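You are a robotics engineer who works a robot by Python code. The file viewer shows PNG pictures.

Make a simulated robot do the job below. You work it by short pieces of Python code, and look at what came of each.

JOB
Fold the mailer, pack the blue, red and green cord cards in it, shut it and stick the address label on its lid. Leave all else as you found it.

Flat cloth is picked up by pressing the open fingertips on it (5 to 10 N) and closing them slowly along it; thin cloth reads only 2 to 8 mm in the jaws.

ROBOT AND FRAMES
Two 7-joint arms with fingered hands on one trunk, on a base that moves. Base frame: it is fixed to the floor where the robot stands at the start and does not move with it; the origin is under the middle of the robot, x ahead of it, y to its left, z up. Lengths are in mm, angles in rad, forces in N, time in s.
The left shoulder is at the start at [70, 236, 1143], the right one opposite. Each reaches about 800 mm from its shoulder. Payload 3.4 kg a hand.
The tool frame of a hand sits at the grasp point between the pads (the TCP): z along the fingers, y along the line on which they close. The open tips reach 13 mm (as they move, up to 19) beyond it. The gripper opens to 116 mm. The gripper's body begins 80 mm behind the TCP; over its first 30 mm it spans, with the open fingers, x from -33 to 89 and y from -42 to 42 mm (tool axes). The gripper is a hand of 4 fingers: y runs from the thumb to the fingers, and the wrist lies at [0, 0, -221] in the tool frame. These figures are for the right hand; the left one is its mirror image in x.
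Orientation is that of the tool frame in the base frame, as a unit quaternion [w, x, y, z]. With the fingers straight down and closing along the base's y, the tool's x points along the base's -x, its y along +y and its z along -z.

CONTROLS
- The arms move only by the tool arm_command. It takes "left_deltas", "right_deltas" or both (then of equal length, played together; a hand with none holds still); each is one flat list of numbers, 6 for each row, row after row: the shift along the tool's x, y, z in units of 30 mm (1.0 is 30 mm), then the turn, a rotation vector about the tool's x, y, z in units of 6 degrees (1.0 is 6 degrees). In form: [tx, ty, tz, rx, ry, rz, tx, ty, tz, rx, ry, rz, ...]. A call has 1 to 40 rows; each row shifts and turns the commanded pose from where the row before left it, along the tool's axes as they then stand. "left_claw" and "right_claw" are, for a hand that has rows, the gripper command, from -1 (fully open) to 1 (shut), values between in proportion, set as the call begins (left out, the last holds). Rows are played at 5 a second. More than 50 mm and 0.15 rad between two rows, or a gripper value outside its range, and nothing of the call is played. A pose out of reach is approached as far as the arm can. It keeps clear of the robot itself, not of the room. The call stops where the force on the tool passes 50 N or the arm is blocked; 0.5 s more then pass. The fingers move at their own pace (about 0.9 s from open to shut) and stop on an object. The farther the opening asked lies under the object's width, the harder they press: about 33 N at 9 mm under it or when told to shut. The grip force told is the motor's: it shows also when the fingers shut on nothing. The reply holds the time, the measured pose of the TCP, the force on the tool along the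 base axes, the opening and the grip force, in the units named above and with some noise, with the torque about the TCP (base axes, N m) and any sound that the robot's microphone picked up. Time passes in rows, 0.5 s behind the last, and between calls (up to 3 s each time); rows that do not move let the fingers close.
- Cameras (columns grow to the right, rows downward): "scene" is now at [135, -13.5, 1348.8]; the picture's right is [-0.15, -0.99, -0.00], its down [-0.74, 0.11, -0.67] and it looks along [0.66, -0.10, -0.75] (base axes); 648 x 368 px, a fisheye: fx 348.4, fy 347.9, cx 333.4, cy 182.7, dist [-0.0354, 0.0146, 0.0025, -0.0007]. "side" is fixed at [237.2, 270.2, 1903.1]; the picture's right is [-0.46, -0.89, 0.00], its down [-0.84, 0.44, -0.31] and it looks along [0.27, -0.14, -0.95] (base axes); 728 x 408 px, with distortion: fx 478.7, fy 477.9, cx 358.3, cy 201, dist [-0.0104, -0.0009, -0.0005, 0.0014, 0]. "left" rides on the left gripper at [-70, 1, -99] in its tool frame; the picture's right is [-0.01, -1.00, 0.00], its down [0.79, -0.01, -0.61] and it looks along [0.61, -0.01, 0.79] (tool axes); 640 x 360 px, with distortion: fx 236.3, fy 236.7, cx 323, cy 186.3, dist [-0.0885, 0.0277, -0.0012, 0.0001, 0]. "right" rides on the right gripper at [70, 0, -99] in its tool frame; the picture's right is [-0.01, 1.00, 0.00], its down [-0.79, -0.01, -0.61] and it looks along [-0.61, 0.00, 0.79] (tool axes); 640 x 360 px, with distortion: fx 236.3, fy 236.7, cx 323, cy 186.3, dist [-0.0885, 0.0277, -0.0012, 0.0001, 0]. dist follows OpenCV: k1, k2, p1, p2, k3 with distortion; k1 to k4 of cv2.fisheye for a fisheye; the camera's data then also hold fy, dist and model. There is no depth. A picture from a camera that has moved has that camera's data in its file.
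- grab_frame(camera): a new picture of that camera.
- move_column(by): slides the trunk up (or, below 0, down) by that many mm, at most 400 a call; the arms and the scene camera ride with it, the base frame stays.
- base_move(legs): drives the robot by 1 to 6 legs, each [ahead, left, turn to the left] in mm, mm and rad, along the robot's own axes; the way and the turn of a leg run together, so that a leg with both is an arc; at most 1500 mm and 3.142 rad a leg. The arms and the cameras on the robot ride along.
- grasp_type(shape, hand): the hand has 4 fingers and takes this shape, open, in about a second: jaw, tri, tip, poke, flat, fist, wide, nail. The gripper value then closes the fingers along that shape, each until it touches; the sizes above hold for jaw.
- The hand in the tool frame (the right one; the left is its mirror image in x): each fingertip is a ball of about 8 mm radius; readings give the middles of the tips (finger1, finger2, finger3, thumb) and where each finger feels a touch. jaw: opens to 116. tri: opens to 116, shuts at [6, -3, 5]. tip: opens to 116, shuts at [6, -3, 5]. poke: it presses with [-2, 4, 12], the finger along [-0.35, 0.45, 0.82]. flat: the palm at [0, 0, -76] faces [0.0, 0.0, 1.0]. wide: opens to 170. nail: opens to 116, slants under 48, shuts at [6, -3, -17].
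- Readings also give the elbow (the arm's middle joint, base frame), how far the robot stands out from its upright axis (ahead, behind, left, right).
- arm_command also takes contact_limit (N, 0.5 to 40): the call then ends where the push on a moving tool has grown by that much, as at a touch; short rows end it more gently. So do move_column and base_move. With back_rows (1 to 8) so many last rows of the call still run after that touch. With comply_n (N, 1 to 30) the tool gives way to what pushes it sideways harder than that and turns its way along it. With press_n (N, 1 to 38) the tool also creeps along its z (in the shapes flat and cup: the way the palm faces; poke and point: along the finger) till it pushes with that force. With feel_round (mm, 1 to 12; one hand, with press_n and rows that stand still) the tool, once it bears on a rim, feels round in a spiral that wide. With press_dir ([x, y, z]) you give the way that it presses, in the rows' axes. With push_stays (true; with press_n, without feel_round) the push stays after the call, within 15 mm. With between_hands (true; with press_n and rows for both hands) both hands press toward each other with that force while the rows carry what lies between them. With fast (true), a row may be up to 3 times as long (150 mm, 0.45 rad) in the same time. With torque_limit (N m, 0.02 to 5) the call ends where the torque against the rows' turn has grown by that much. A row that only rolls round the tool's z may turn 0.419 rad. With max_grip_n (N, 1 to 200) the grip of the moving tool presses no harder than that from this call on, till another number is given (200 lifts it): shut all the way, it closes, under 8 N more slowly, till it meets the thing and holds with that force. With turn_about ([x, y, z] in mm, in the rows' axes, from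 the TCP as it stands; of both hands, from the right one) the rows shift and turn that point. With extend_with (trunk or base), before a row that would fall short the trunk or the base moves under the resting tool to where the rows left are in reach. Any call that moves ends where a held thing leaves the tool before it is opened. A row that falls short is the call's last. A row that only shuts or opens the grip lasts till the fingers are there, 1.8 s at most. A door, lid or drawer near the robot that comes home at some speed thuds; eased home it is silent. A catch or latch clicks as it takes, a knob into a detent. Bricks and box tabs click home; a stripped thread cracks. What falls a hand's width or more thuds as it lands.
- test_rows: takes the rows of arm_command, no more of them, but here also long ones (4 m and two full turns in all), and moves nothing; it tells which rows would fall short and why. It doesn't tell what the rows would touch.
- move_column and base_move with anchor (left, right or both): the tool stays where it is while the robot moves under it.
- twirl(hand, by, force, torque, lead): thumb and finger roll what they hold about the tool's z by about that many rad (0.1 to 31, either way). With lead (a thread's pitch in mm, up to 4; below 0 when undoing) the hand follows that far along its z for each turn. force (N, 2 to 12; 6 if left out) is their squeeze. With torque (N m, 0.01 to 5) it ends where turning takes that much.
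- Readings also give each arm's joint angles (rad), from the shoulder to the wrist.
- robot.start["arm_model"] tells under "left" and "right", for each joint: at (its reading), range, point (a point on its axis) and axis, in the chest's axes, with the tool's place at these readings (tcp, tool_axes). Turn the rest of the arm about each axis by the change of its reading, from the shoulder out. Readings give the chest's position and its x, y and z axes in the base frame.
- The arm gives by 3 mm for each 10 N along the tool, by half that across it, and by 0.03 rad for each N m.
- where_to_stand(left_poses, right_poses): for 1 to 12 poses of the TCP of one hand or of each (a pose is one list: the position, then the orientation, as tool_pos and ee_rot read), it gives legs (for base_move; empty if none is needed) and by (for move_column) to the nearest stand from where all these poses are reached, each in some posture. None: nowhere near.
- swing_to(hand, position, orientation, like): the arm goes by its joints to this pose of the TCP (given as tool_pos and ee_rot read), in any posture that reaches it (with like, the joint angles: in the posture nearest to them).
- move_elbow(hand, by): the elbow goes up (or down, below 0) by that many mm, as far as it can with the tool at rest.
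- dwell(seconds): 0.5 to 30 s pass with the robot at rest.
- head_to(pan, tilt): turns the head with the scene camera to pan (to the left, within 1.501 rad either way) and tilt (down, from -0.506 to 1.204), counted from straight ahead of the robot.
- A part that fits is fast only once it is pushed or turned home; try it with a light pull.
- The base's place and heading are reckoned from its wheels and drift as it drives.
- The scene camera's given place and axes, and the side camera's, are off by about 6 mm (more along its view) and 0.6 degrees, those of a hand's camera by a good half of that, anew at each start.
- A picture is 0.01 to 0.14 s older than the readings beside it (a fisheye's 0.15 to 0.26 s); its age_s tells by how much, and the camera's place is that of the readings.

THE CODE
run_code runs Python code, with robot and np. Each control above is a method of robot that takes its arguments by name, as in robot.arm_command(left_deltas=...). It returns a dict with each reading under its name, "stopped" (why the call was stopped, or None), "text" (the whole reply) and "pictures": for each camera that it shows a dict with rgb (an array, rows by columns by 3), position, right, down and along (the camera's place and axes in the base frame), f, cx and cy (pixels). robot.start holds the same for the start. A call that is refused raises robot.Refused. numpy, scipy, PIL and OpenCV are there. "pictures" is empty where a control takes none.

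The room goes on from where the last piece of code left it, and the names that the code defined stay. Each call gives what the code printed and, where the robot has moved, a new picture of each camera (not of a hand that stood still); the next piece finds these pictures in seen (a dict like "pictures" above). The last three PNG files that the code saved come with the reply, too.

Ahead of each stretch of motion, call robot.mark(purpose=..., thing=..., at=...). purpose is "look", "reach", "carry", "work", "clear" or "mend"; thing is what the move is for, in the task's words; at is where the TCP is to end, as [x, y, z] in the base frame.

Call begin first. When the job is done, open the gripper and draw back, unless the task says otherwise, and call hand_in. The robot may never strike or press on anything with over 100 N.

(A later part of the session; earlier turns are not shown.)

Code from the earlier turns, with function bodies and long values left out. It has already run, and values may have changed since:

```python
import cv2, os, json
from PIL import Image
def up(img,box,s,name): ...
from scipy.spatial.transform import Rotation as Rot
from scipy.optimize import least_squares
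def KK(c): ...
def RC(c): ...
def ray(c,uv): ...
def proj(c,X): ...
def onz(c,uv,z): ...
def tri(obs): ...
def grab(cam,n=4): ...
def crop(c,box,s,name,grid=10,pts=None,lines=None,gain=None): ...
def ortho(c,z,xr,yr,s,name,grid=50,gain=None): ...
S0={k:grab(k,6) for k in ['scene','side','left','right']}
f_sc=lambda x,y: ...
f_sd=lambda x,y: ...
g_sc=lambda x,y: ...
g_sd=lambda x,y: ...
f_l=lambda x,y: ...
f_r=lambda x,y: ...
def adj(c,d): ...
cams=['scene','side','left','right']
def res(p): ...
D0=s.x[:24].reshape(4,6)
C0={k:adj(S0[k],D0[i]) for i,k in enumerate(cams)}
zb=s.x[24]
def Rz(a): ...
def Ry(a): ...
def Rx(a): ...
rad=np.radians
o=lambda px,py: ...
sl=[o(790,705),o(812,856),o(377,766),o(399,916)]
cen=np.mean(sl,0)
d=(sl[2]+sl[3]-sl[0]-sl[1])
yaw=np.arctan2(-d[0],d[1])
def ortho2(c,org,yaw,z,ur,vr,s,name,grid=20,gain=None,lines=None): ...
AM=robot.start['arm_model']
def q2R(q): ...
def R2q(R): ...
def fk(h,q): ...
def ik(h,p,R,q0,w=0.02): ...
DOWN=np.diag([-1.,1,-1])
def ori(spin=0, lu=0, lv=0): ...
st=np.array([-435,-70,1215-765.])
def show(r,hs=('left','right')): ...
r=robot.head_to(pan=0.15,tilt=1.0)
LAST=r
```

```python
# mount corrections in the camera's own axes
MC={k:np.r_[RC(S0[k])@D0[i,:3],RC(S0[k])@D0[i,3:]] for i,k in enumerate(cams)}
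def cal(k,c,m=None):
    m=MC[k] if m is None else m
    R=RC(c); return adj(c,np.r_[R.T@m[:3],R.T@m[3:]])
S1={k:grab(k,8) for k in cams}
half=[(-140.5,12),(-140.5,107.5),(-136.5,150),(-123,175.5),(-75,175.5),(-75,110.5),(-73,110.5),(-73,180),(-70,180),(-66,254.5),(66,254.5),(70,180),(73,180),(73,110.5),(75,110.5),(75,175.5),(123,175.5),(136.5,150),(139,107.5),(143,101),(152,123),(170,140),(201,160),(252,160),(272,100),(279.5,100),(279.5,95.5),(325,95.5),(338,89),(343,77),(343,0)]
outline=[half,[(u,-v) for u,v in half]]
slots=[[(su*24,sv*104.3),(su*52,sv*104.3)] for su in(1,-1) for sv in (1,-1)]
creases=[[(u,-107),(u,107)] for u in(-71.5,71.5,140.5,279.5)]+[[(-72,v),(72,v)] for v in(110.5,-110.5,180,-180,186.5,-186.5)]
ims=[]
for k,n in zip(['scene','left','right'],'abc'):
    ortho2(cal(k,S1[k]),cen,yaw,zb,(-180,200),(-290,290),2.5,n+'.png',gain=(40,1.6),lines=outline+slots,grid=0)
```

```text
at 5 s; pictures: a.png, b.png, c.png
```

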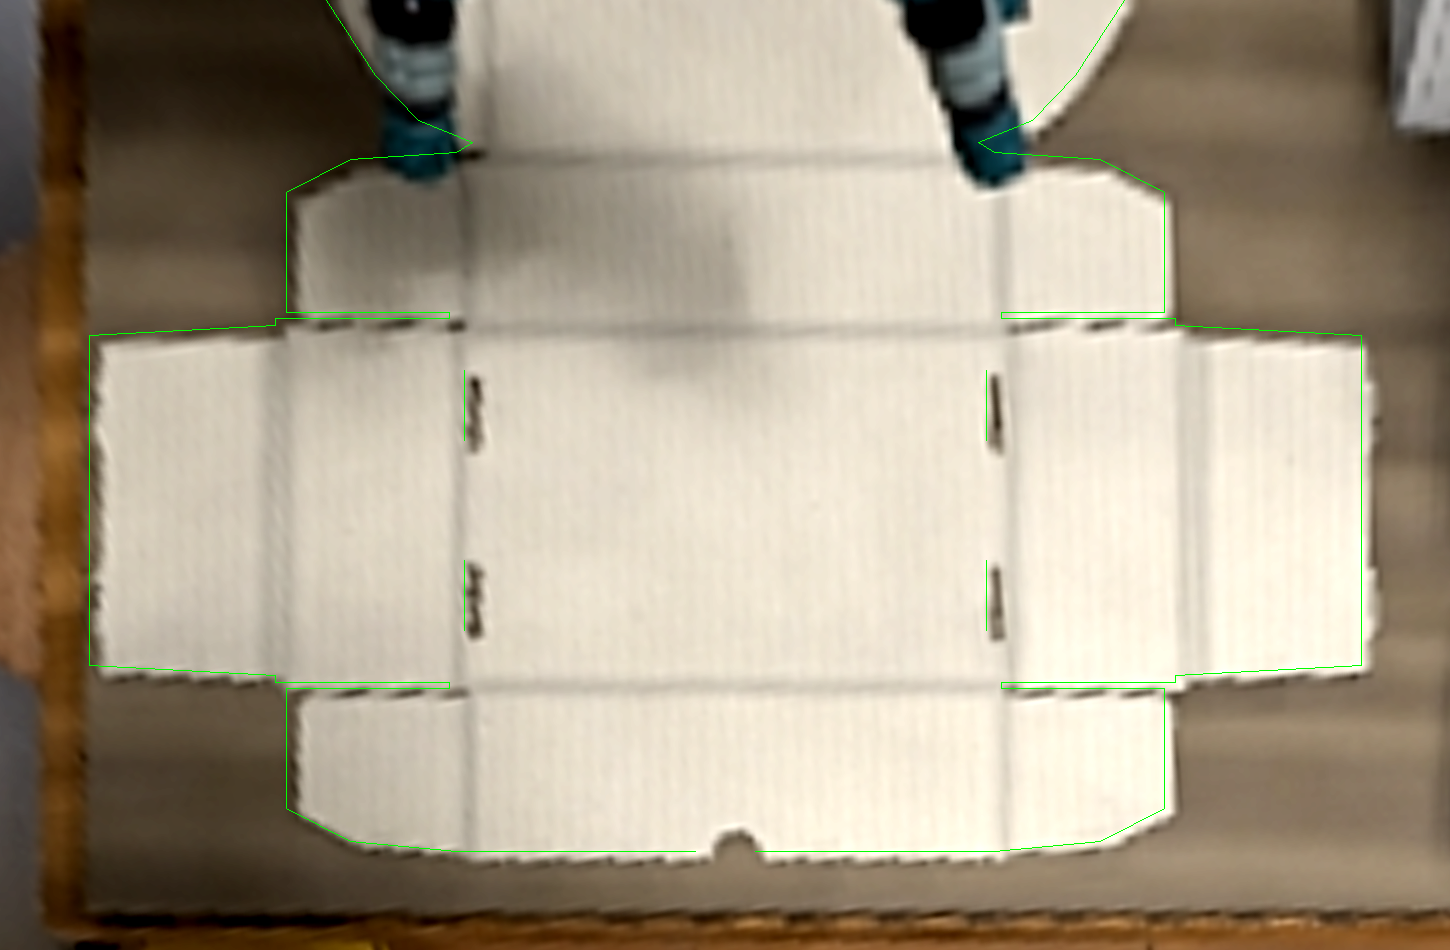

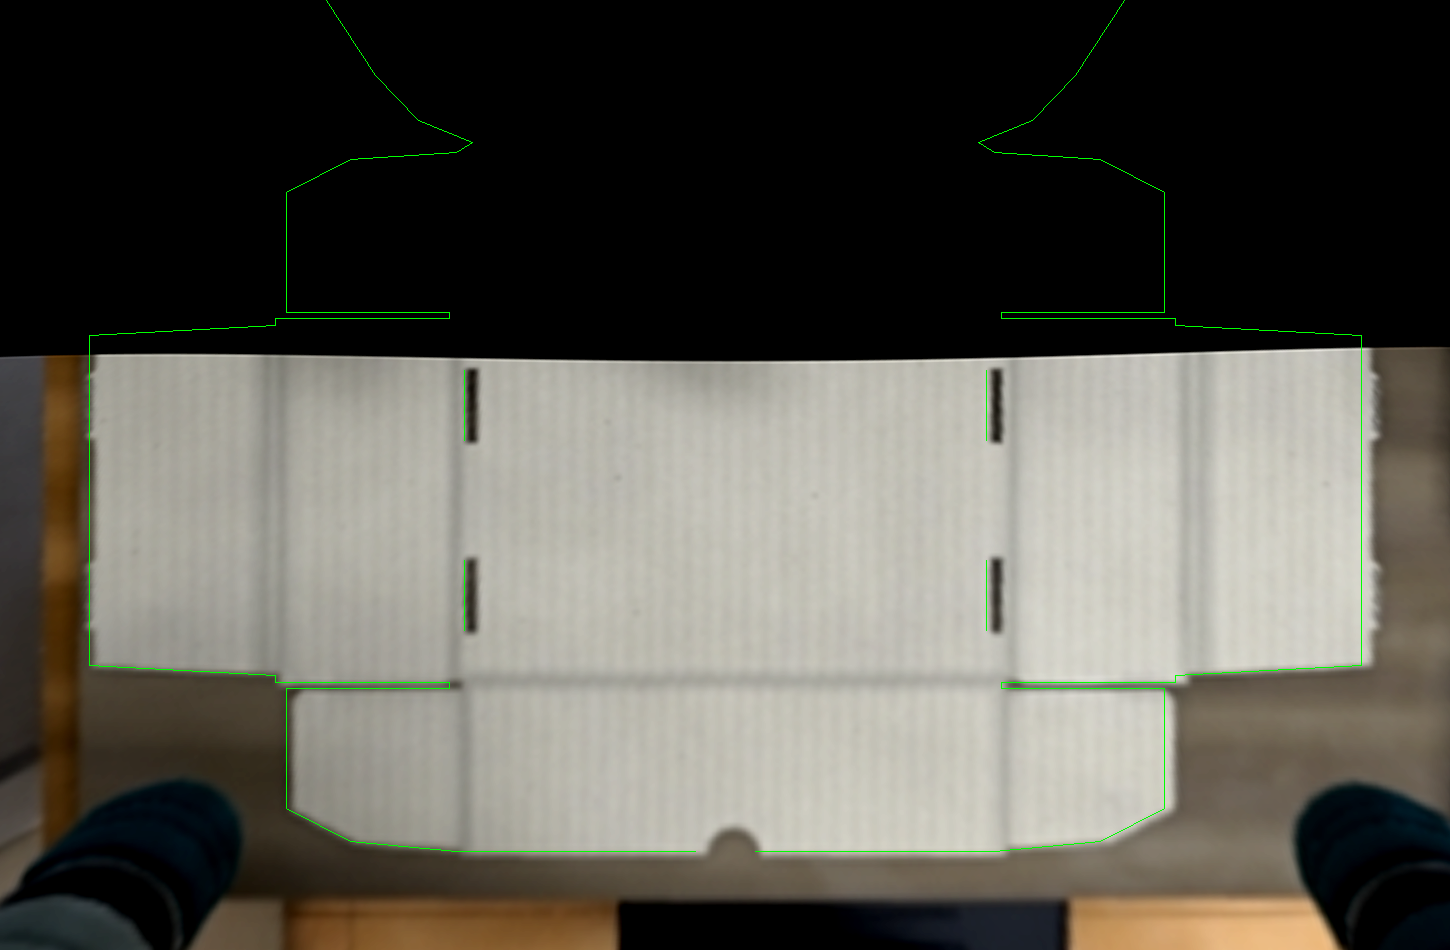

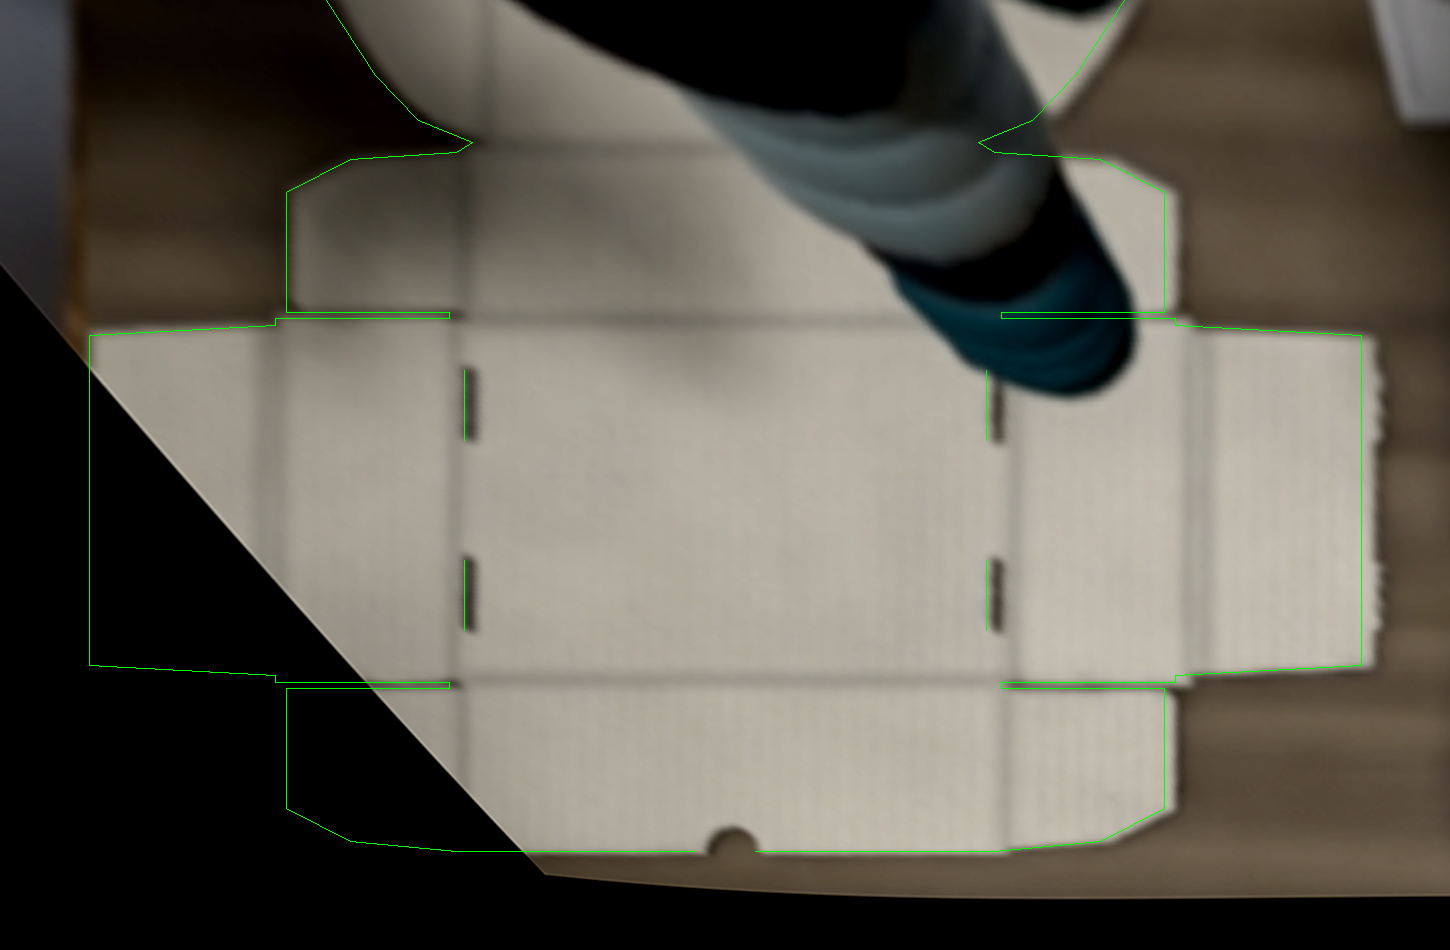

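```python
from scipy.spatial.transform import Slerp
from scipy.ndimage import gaussian_filter1d
BO=np.r_[cen+(Rz(yaw)@[-0.5,-3.4,0])[:2],765.]; BY=yaw
def b2w(p): return np.array(p,float)@Rz(BY).T+BO
def w2b(p): return (np.array(p,float)-BO)@Rz(BY)
def meas(h,r=None):
    r=r or LAST; return w2b(r[h+'_tool_pos']),Rz(BY).T@q2R(r[h+'_ee_rot'])
CMD={}
def sync(*hs):
    for h in hs: CMD[h]=meas(h)
def tips(h,r=None):
    r=r or LAST; p,R=meas(h,r); return np.array(r[h+'_fingertips'])@R.T+p
def upd(r):
    global LAST
    L=dict(LAST); L.update(r); LAST=L; return r
def rep(r,hs=('left','right'),extra=True):
    print('t',r.get('time_s'),'stopped:',r.get('stopped'))
    for h in hs:
        if h+'_tool_pos' not in r: continue
        p,R=meas(h,r); e=np.degrees(np.linalg.norm(Rot.from_matrix(CMD[h][1].T@R).as_rotvec()))
        print(' ',h,'p',p,'cmd-p',CMD[h][0]-p,'ang %.1f'%e,'F',np.array(r[h+'_wrist_force'])@Rz(BY),'w',r[h+'_width'],'g',r[h+'_finger_force'],'q',np.round(r[h+'_joint angles'],2).tolist())
    if extra:
        known=('tool_pos','ee_rot','wrist_force','_torque','_width','finger_force','_shape','fingertips','joint angles','elbow','trunk travel','robot x','stands out','chest','head pan','time_s')
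        for l in r['text'].split('\n'):
            if not any(k in l.split(':')[0] for k in known): print('   |',l)
def dense(start,wps,blend=15):
    P=[start]+[(np.array(p,float),R) for p,R in wps]; ps=[];qs=[]
    for (p0,R0),(p1,R1) in zip(P[:-1],P[1:]):
        rv=Rot.from_matrix(R0.T@R1).as_rotvec(); n=max(1,int(max(np.linalg.norm(p1-p0),np.linalg.norm(rv)*250)))
        t=np.arange(n)/n; ps.append(p0+np.outer(t,p1-p0)); qs.append((Rot.from_matrix(R0)*Rot.from_rotvec(np.outer(t,rv))).as_quat())
    ps=np.vstack(ps+[P[-1][0]]); qs=np.vstack(qs+[Rot.from_matrix(P[-1][1]).as_quat()])
    for i in range(1,len(qs)):
        if qs[i]@qs[i-1]<0: qs[i]*=-1
    if blend and len(ps)>3:
        def sm(a):
            k=len(a)-1; b=np.vstack([2*a[0]-a[:0:-1],a,2*a[-1]-a[-2::-1]]); return gaussian_filter1d(b,min(blend,k/5),axis=0,mode='nearest')[k:k+len(a)]
        ps=sm(ps); qs=sm(qs)
    return ps,Rot.from_quat(qs)
def cost(ps,Rs,step,astep):
    d=np.maximum(np.linalg.norm(np.diff(ps,axis=0),axis=1)/step,(Rs[:-1].inv()*Rs[1:]).magnitude()/astep)+1e-9
    return np.r_[0,np.cumsum(d)]
def sample(ps,Rs,c,n,ease):
    w=np.ones(n)
    if ease and n>=5: w[0]=w[-1]=.45; w[1]=w[-2]=.85
    s=np.cumsum(w)/w.sum()*c[-1]; s[-1]=c[-1]
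    P=np.array([np.interp(s,c,ps[:,i]) for i in range(3)]).T
    return list(zip(P,Slerp(c,Rs)(s).as_matrix()))
def torows(start,poses):
    p,R=start; out=[]
    for p1,R1 in poses:
        out+=list(R.T@(p1-p)/30)+list(Rot.from_matrix(R.T@R1).as_rotvec()/rad(6)); p,R=p1,R1
    return [float(x) for x in out]
def plan(left=None,right=None,step=35,astep=.135,blend=15,ease=True,still=0,nmin=1):
    D={h:dense(CMD[h],w,blend) for h,w in (('left',left),('right',right)) if w is not None}
    Cc={h:cost(*D[h],step,astep) for h in D}
    m=max(c[-1] for c in Cc.values()); n=max(nmin,int(np.ceil(m)))
    if ease and n>=4: n=max(nmin,int(np.ceil(m+1.4)))
    return {h:(lambda s:s+[s[-1]]*still)(sample(*D[h],Cc[h],n,ease)) for h in D}
def test(PL):
    r=robot.test_rows(**{h+'_deltas':torows(CMD[h],PL[h]) for h in PL}); print(len(list(PL.values())[0]),'rows;',r['text']); return r
def play(PL,quiet=False,**kw):
    r=upd(robot.arm_command(**{h+'_deltas':torows(CMD[h],PL[h]) for h in PL},**kw))
    for h in PL: CMD[h]=PL[h][-1]
    if not quiet: rep(r,tuple(PL))
    if r['stopped'] or 'press_n' in kw or 'comply_n' in kw: sync(*PL)
    return r
def go(left=None,right=None,step=35,astep=.135,blend=15,ease=True,still=0,nmin=1,**kw):
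    return play(plan(left,right,step,astep,blend,ease,still,nmin),**kw)
def claw(w): return float(np.clip(1-2*w/116,-1,1))
def mark(purpose,thing,p): robot.mark(purpose=purpose,thing=thing,at=[float(x) for x in b2w(p)])
sync('left','right'); print(CMD['left'][0],CMD['right'][0])
PL=plan(left=[((-12,15,170),ori(90,0,10)),((0,45,45),ori(180,0,20))],right=[((-150,-150,130),ori(65)),((-128,-35,55),ori(90))])
test(PL)
```

```text
[-26.1 -25.  272.6] [ -71.5 -403.6  340.1]
25 rows; every row is in reach
left fingertips at the last pose, as now bent (base frame): [[526.0, 428.0, 829.0], [564.0, 434.0, 829.0], [546.0, 557.0, 784.0], [508.0, 551.0, 784.0]]
right fingertips at the last pose, as now bent (base frame): [[359.0, 369.0, 817.0], [353.0, 406.0, 817.0], [484.0, 425.0, 817.0], [489.0, 388.0, 817.0]]
at 5 s; pictures: scene, side
```

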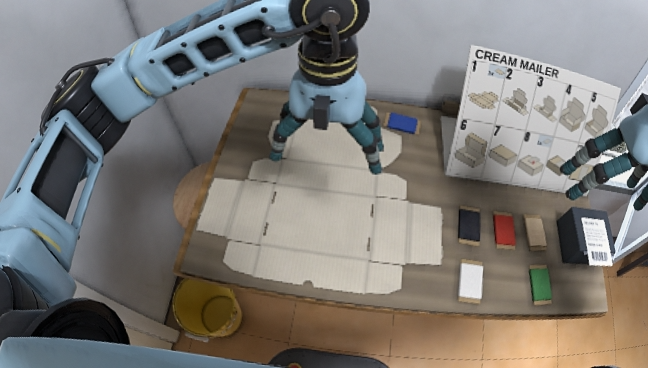

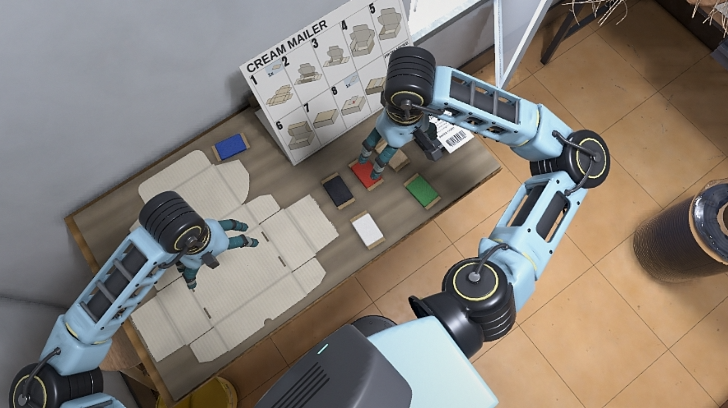

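```python
mark('reach','mailer front wall',(-128,-35,55))
r=upd(robot.grasp_type(shape='nail',hand='right')); print(r['right_fingertips'],r['right_width'])
r=play(PL,left_claw=0.85,right_claw=claw(36))
print(r['right_fingertips'],r['left_fingertips'])
print(tips('left'),tips('right'))
```

```text
[[19.0, 66.2, 5.3], [-18.8, 65.9, 5.1], [-19.5, -66.1, 5.5], [19.1, -66.3, 4.9]] 115.8
t 12.5 stopped: None
  left p [-2.2 45.  46.8] cmd-p [ 2.2  0.  -1.8] ang 0.3 F [ 0.5  0.  -0.8] w 9.2 g 0.1 q [0.77, 0.82, -1.19, 1.77, -1.89, 1.18, 2.4]
  right p [-129.   -33.8   58.3] cmd-p [ 1.  -1.2 -3.3] ang 0.1 F [ 1.2 -0.1  0.2] w 35.3 g 0.0 q [0.95, 0.18, -1.57, 1.81, -2.19, 1.6, 1.61]
   | left joints allow a turn about the tool's z of: [5.411, -1.222]
   | right joints allow a turn about the tool's z of: [1.92, -4.712]
[[19.0, 25.6, -17.0], [-19.1, 25.0, -16.5], [-18.6, -25.0, -16.9], [18.4, -25.3, -17.5]] [[-19.4, 11.6, 4.2], [18.8, 11.8, 3.6], [19.2, -11.2, 3.7], [-18.3, -12.4, 5.2]]
[[-21.6  32.6  46.9]
 [ 16.6  32.7  47.4]
 [ 16.9  54.3  39.4]
 [-20.6  54.8  37.7]] [[-154.5  -52.8   75.4]
 [-154.   -14.7   74.8]
 [-104.   -15.1   75.1]
 [-103.6  -52.1   75.8]]
at 13 s; pictures: scene, right, left, side
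```

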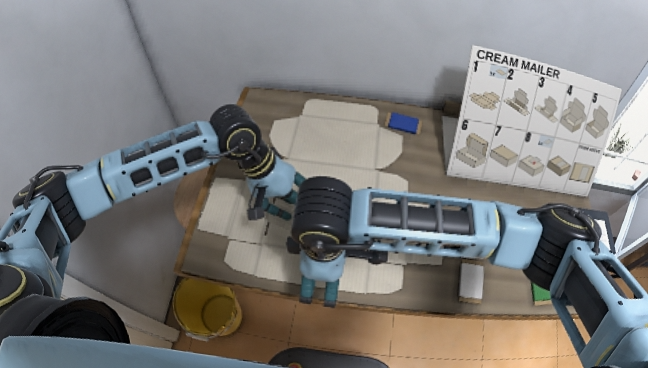

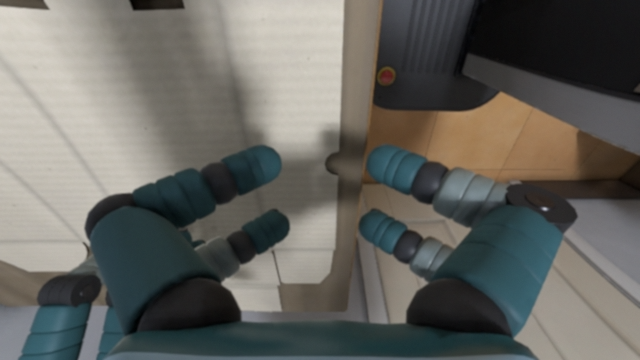

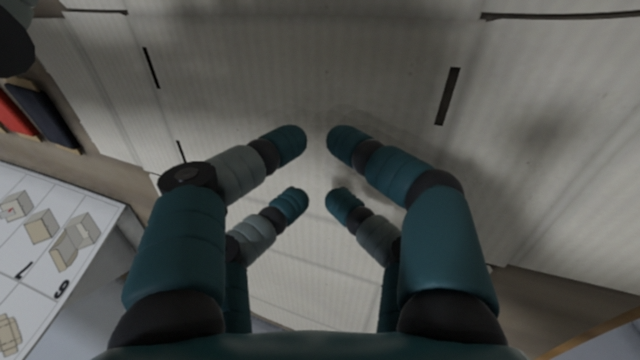

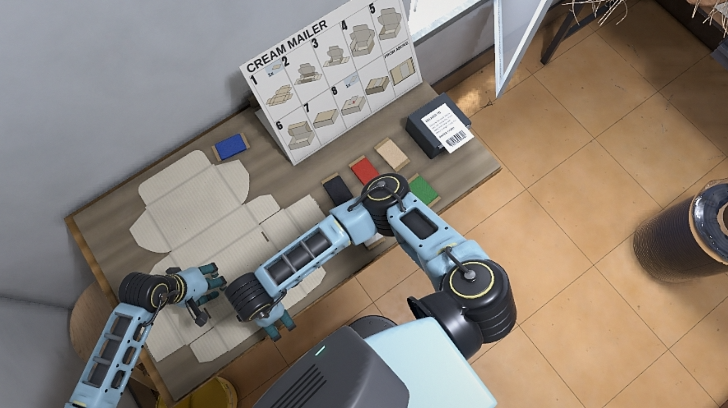

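```python
cr=cal('right',grab('right',8)); cl=cal('left',grab('left',8))
def sideview(h,c,x,name,s=6):
    # plane x=const of the tool frame
    p=np.array(LAST[h+'_tool_pos']); R=q2R(LAST[h+'_ee_rot'])
    ys=np.arange(-100,100,1/s); zs=np.arange(-100,25,1/s); Z,Y=np.meshgrid(zs,ys,indexing='ij')
    Pw=np.c_[np.full(Y.size,x),Y.ravel(),Z.ravel()]@R.T+p
    uv=proj(c,Pw).reshape(Y.shape+(2,)).astype(np.float32)
    im=cv2.remap(c['rgb'],uv[...,0],uv[...,1],cv2.INTER_CUBIC); im=np.clip(im*1.7,0,255).astype(np.uint8)
    for y in range(-100,100,10):
        cv2.putText(im,str(y),((y+100)*s-10,12),0,.4,(255,255,0),1)
        for z in range(-100,25,10): cv2.circle(im,((y+100)*s,(z+100)*s),1,(255,0,0),-1)
    for z in range(-100,25,10): cv2.putText(im,str(z),(0,(z+100)*s+4),0,.4,(255,255,0),1)
    for t in LAST[h+'_fingertips']:
        if abs(t[0]-x)<5: cv2.circle(im,(int((t[1]+100)*s),int((t[2]+100)*s)),8*s,(0,255,0),1)
    Image.fromarray(im).save(name)
sideview('right',cr,19,'a.png'); sideview('left',cl,-19,'b.png')
crop(cr,(200,120,480,280),5,'c.png',gain=(0,1.5));
```

```text
at 13 s; pictures: a.png, b.png, c.png
```

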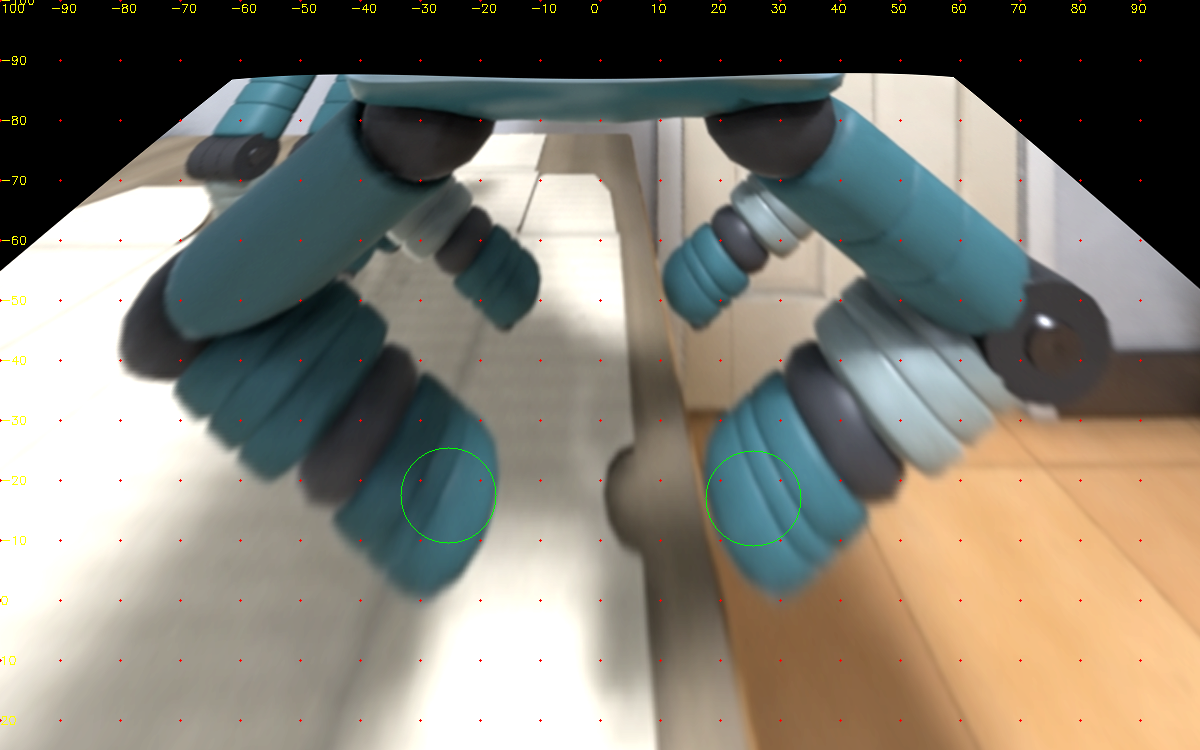

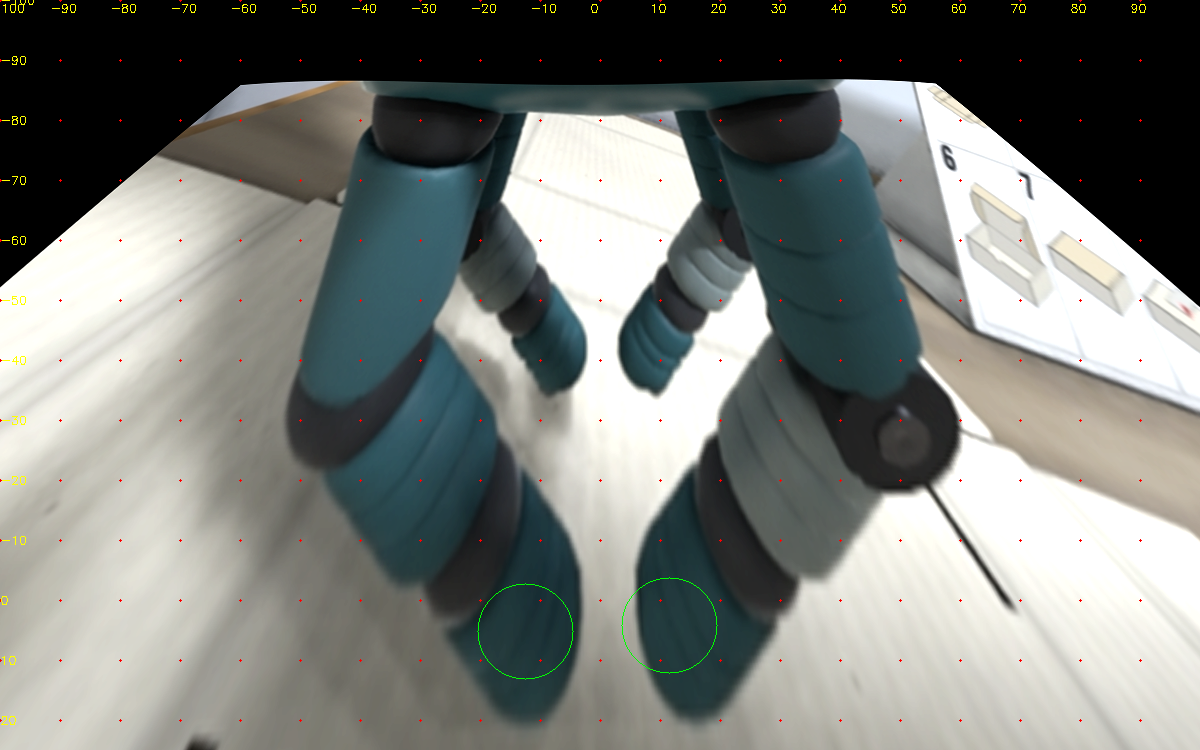

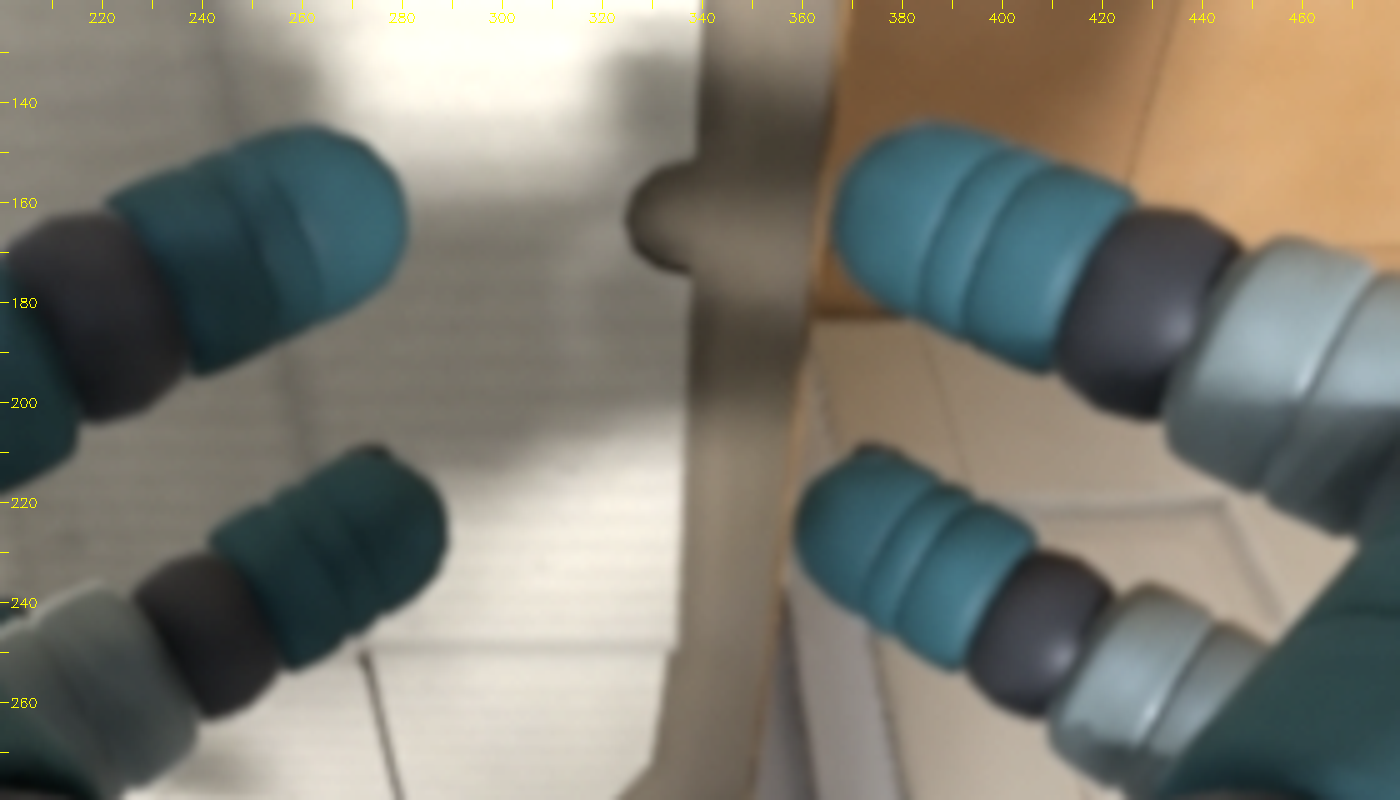

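```python
p=np.array(LAST['right_tool_pos']); R=q2R(LAST['right_ee_rot'])
for uv in [(275,209.3),(374,208.7)]:
    d=R.T@ray(cr,uv)[0]; o_=R.T@(cr['position']-p)
    print([ (o_+d*(x-o_[0])/d[0]).round(1).tolist() for x in (-15,-19,-23)])
def tcp_for(pt,R,off): return np.array(pt,float)-R@np.array(off,float)
Rn=ori(90,-5,0); OFFN=(0,25.3,-17)
pr=tcp_for((-149,-45,18),Rn,OFFN)
mark('reach','mailer base and front wall',pr)
r=go(left=[((2,45,22),ori(180,0,20))],right=[(pr,Rn)],step=20)
print(tips('left'),tips('right'))
def pdir(h,d): return [float(x) for x in CMD[h][1].T@np.array(d,float)]
def press(h,n,d=(0,0,-1),rows=6,**kw):
    return play({h:[CMD[h]]*rows},press_n=n,press_dir=pdir(h,d),**kw)
mark('work','mailer base',(2,45,16))
r=press('left',15,push_stays=True,rows=8); print(tips('left'))
```

```text
[[-15.0, -26.0, -8.6], [-19.0, -27.2, -4.2], [-23.0, -28.4, 0.1]]
[[-15.0, 26.8, -8.6], [-19.0, 28.1, -4.3], [-23.0, 29.3, 0.0]]
t 13.6 stopped: None
  left p [-0.9 46.  23.1] cmd-p [ 2.9 -1.  -1.1] ang 0.2 F [ 0.1 -0.6  0.5] w 9.2 g 0.0 q [0.74, 0.8, -1.2, 1.72, -1.92, 1.14, 2.37]
  right p [-125.9  -44.1    5.2] cmd-p [ 3.6 -0.9 -1.9] ang 0.3 F [ 0.1 -0.8  0.6] w 35.3 g 0.1 q [0.9, 0.21, -1.68, 1.76, -2.35, 1.48, 1.62]
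   | left joints allow a turn about the tool's z of: [5.411, -0.698]
   | right joints allow a turn about the tool's z of: [1.745, -5.061]
[[-20.2  33.6  23.2]
 [ 18.   33.7  23.7]
 [ 18.3  55.3  15.7]
 [-19.2  55.8  14. ]] [[-152.9  -63.1   20.1]
 [-152.2  -25.    19.5]
 [-102.4  -25.4   24. ]
 [-102.2  -62.4   24.8]]
t 15.8 stopped: None
  left p [-1.1 46.8 17.3] cmd-p [ 3.1 -1.8  4.7] ang 0.2 F [-2.3  1.5 16.7] w 9.1 g 0.0 q [0.74, 0.78, -1.21, 1.69, -1.92, 1.13, 2.36]
   | left_mean force: [-1.26, 3.03, 12.08]
   | left_still pressing with: 15
   | left_touch: [-, -, [18.1, -12.3, 13.1], [-17.5, -12.2, 12.6]]
   | right_mean force: [0.0, 0.03, 0.0]
   | left joints allow a turn about the tool's z of: [5.411, -0.698]
[[-20.5  34.5  17.3]
 [ 17.7  34.6  18. ]
 [ 17.5  55.9  10.1]
 [-19.5  56.7   9.8]]
at 16 s; pictures: scene, right, left, side
```

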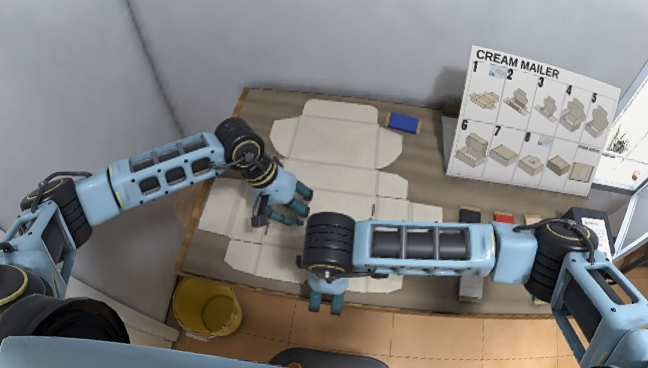

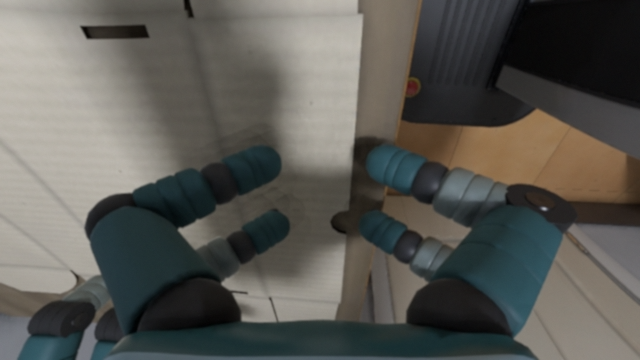

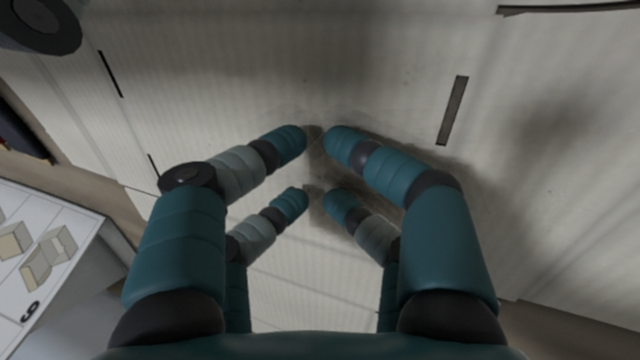

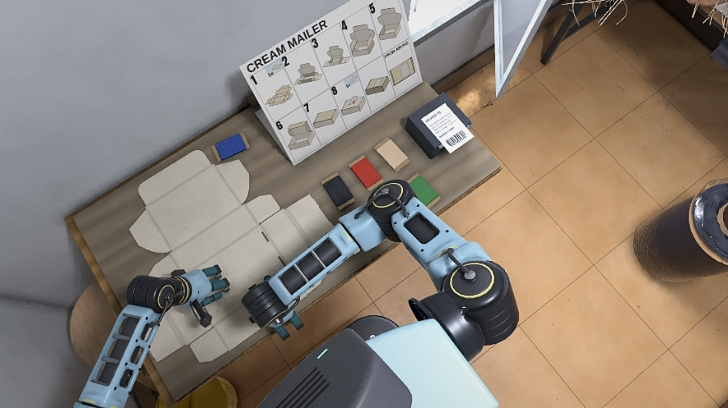

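```python
sync('right')
def rel(h,d,R=None): return (CMD[h][0]+np.array(d,float),CMD[h][1] if R is None else R)
mark('work','mailer front wall',CMD['right'][0]+[16,0,-12])
r=play({'right':[rel('right',(2,0,-4)),rel('right',(3,0,-6))]+[rel('right',(3,0,-6))]*4},press_n=3,press_dir=pdir('right',(0,0,-1)))
print(tips('right'))
r=play({'right':[rel('right',(2*i,0,0)) for i in range(1,7)]+[rel('right',(12,0,0))]*3},press_n=3,press_dir=pdir('right',(0,0,-1)))
print(tips('right'))
cr=cal('right',grab('right',4)); crop(cr,(260,60,460,280),5,'c.png',gain=(0,1.5));
```

```text
t 17.6 stopped: None
  right p [-123.6  -44.6   -3.9] cmd-p [0.7 0.8 4.6] ang 0.2 F [0.4 0.4 0. ] w 35.3 g 0.0 q [0.88, 0.2, -1.69, 1.71, -2.37, 1.45, 1.6]
   | left_mean force: [-2.03, -0.13, 16.06]
   | left_still pressing with: 15
   | left_touch: [-, -, [18.9, -14.6, 13.7], [-18.8, -13.5, 14.7]]
   | right_mean force: [0.12, 0.28, 0.15]
   | right joints allow a turn about the tool's z of: [1.745, -5.061]
[[-150.5  -63.6   10.9]
 [-149.9  -25.5   10.5]
 [-100.1  -26.    15.1]
 [ -99.9  -63.    15.6]]
t 20.5 stopped: None
  right p [-109.6  -43.1   -6.7] cmd-p [-2.  -1.5  2.8] ang 0.4 F [-1.9 -1.8  2.2] w 34.9 g 0.0 q [0.89, 0.2, -1.68, 1.68, -2.35, 1.43, 1.57]
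   | left_mean force: [1.04, 1.8, 10.41]
   | left_still pressing with: 15
   | left_touch: [-, -, [18.5, -5.0, 10.2], [-19.8, -5.1, 9.7]]
   | right_mean force: [-5.11, -2.23, 3.73]
   | right_touch: [[18.9, 22.5, -8.7], [-20.5, 23.6, -8.6], -, -]
   | right joints allow a turn about the tool's z of: [1.745, -4.887]
[[-136.5  -62.1    8.1]
 [-136.   -24.     7.6]
 [ -86.2  -24.3   12.2]
 [ -85.8  -61.3   12.9]]
at 21 s; pictures: scene, right, left, side, c.png
```

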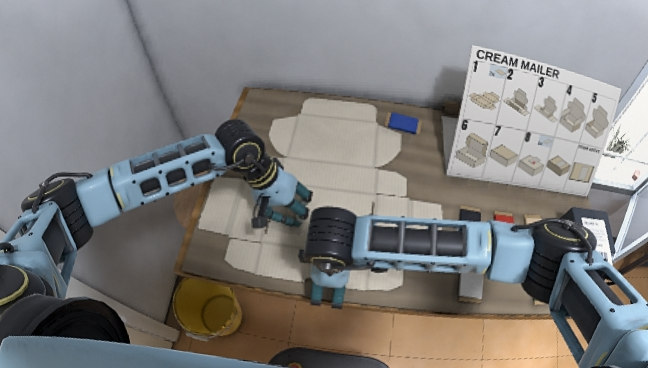

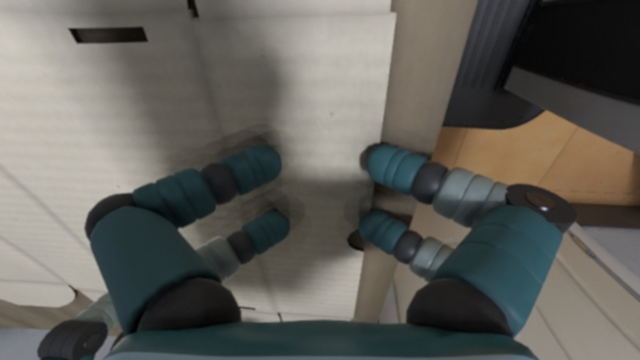

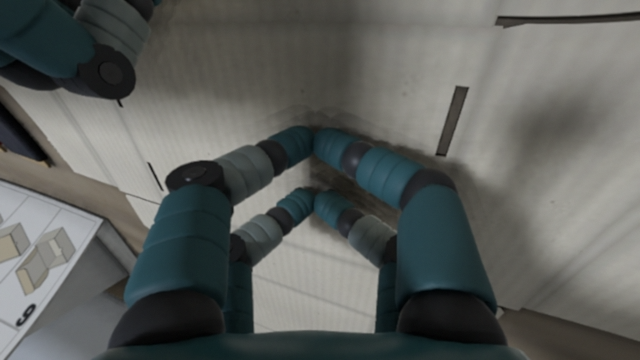

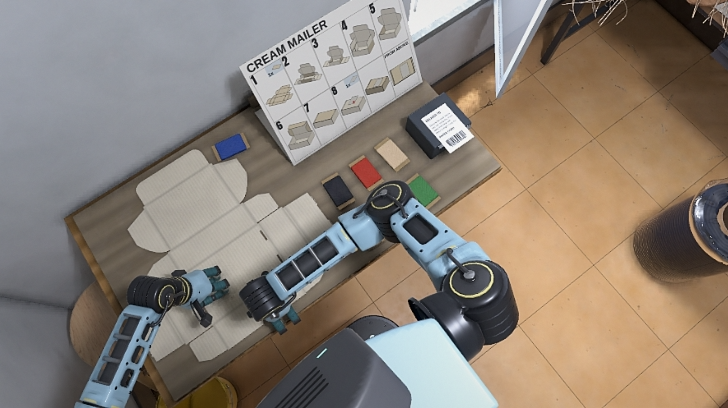

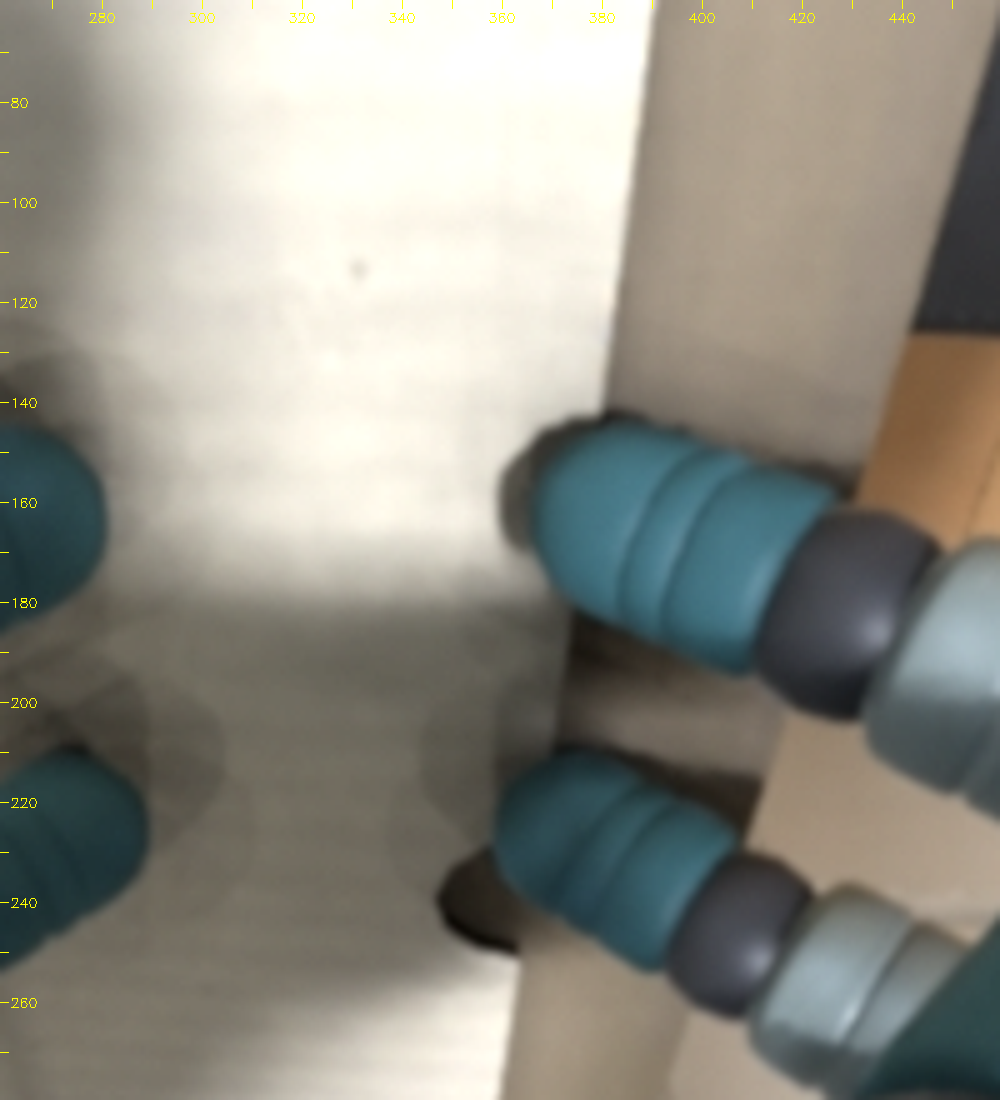

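```python
def view(k,name,ur=(-180,200),vr=(-290,290),s=2.5,z=1.5,n=4,gain=(20,1.4),lines=None,grid=20,c=None):
    c=c or cal(k,grab(k,n)); ortho2(c,BO,BY,BO[2]+z,ur,vr,s,name,gain=gain,lines=outline+slots if lines is None else lines,grid=grid); return c
view('right','a.png',(-180,40),(-150,100),5)
view('left','b.png',(-100,120),(-150,150),4.5)
view('scene','c.png',(-180,380),(-290,290),2.2)
rep(LAST); print(tips('left'))
```

```text
t 20.5 stopped: None
  left p [-1.1 46.  13. ] cmd-p [-0.1  0.8  4.3] ang 0.3 F [-0.9  3.1 12.7] w 6.7 g 1.9 q [0.73, 0.78, -1.21, 1.68, -1.92, 1.12, 2.35]
  right p [-109.6  -43.1   -6.7] cmd-p [0. 0. 0.] ang 0.0 F [-1.9 -1.8  2.2] w 34.9 g 0.0 q [0.89, 0.2, -1.68, 1.68, -2.35, 1.43, 1.57]
   | left_mean force: [1.04, 1.8, 10.41]
   | left_still pressing with: 15
   | left_touch: [-, -, [18.5, -5.0, 10.2], [-19.8, -5.1, 9.7]]
   | right_mean force: [-5.11, -2.23, 3.73]
   | right_touch: [[18.9, 22.5, -8.7], [-20.5, 23.6, -8.6], -, -]
   | right joints allow a turn about the tool's z of: [1.745, -4.887]
[[-20.7  37.4  13.9]
 [ 17.6  36.2  12.6]
 [ 18.3  50.7   9.1]
 [-18.9  50.9   9. ]]
at 21 s; pictures: a.png, b.png, c.png
```

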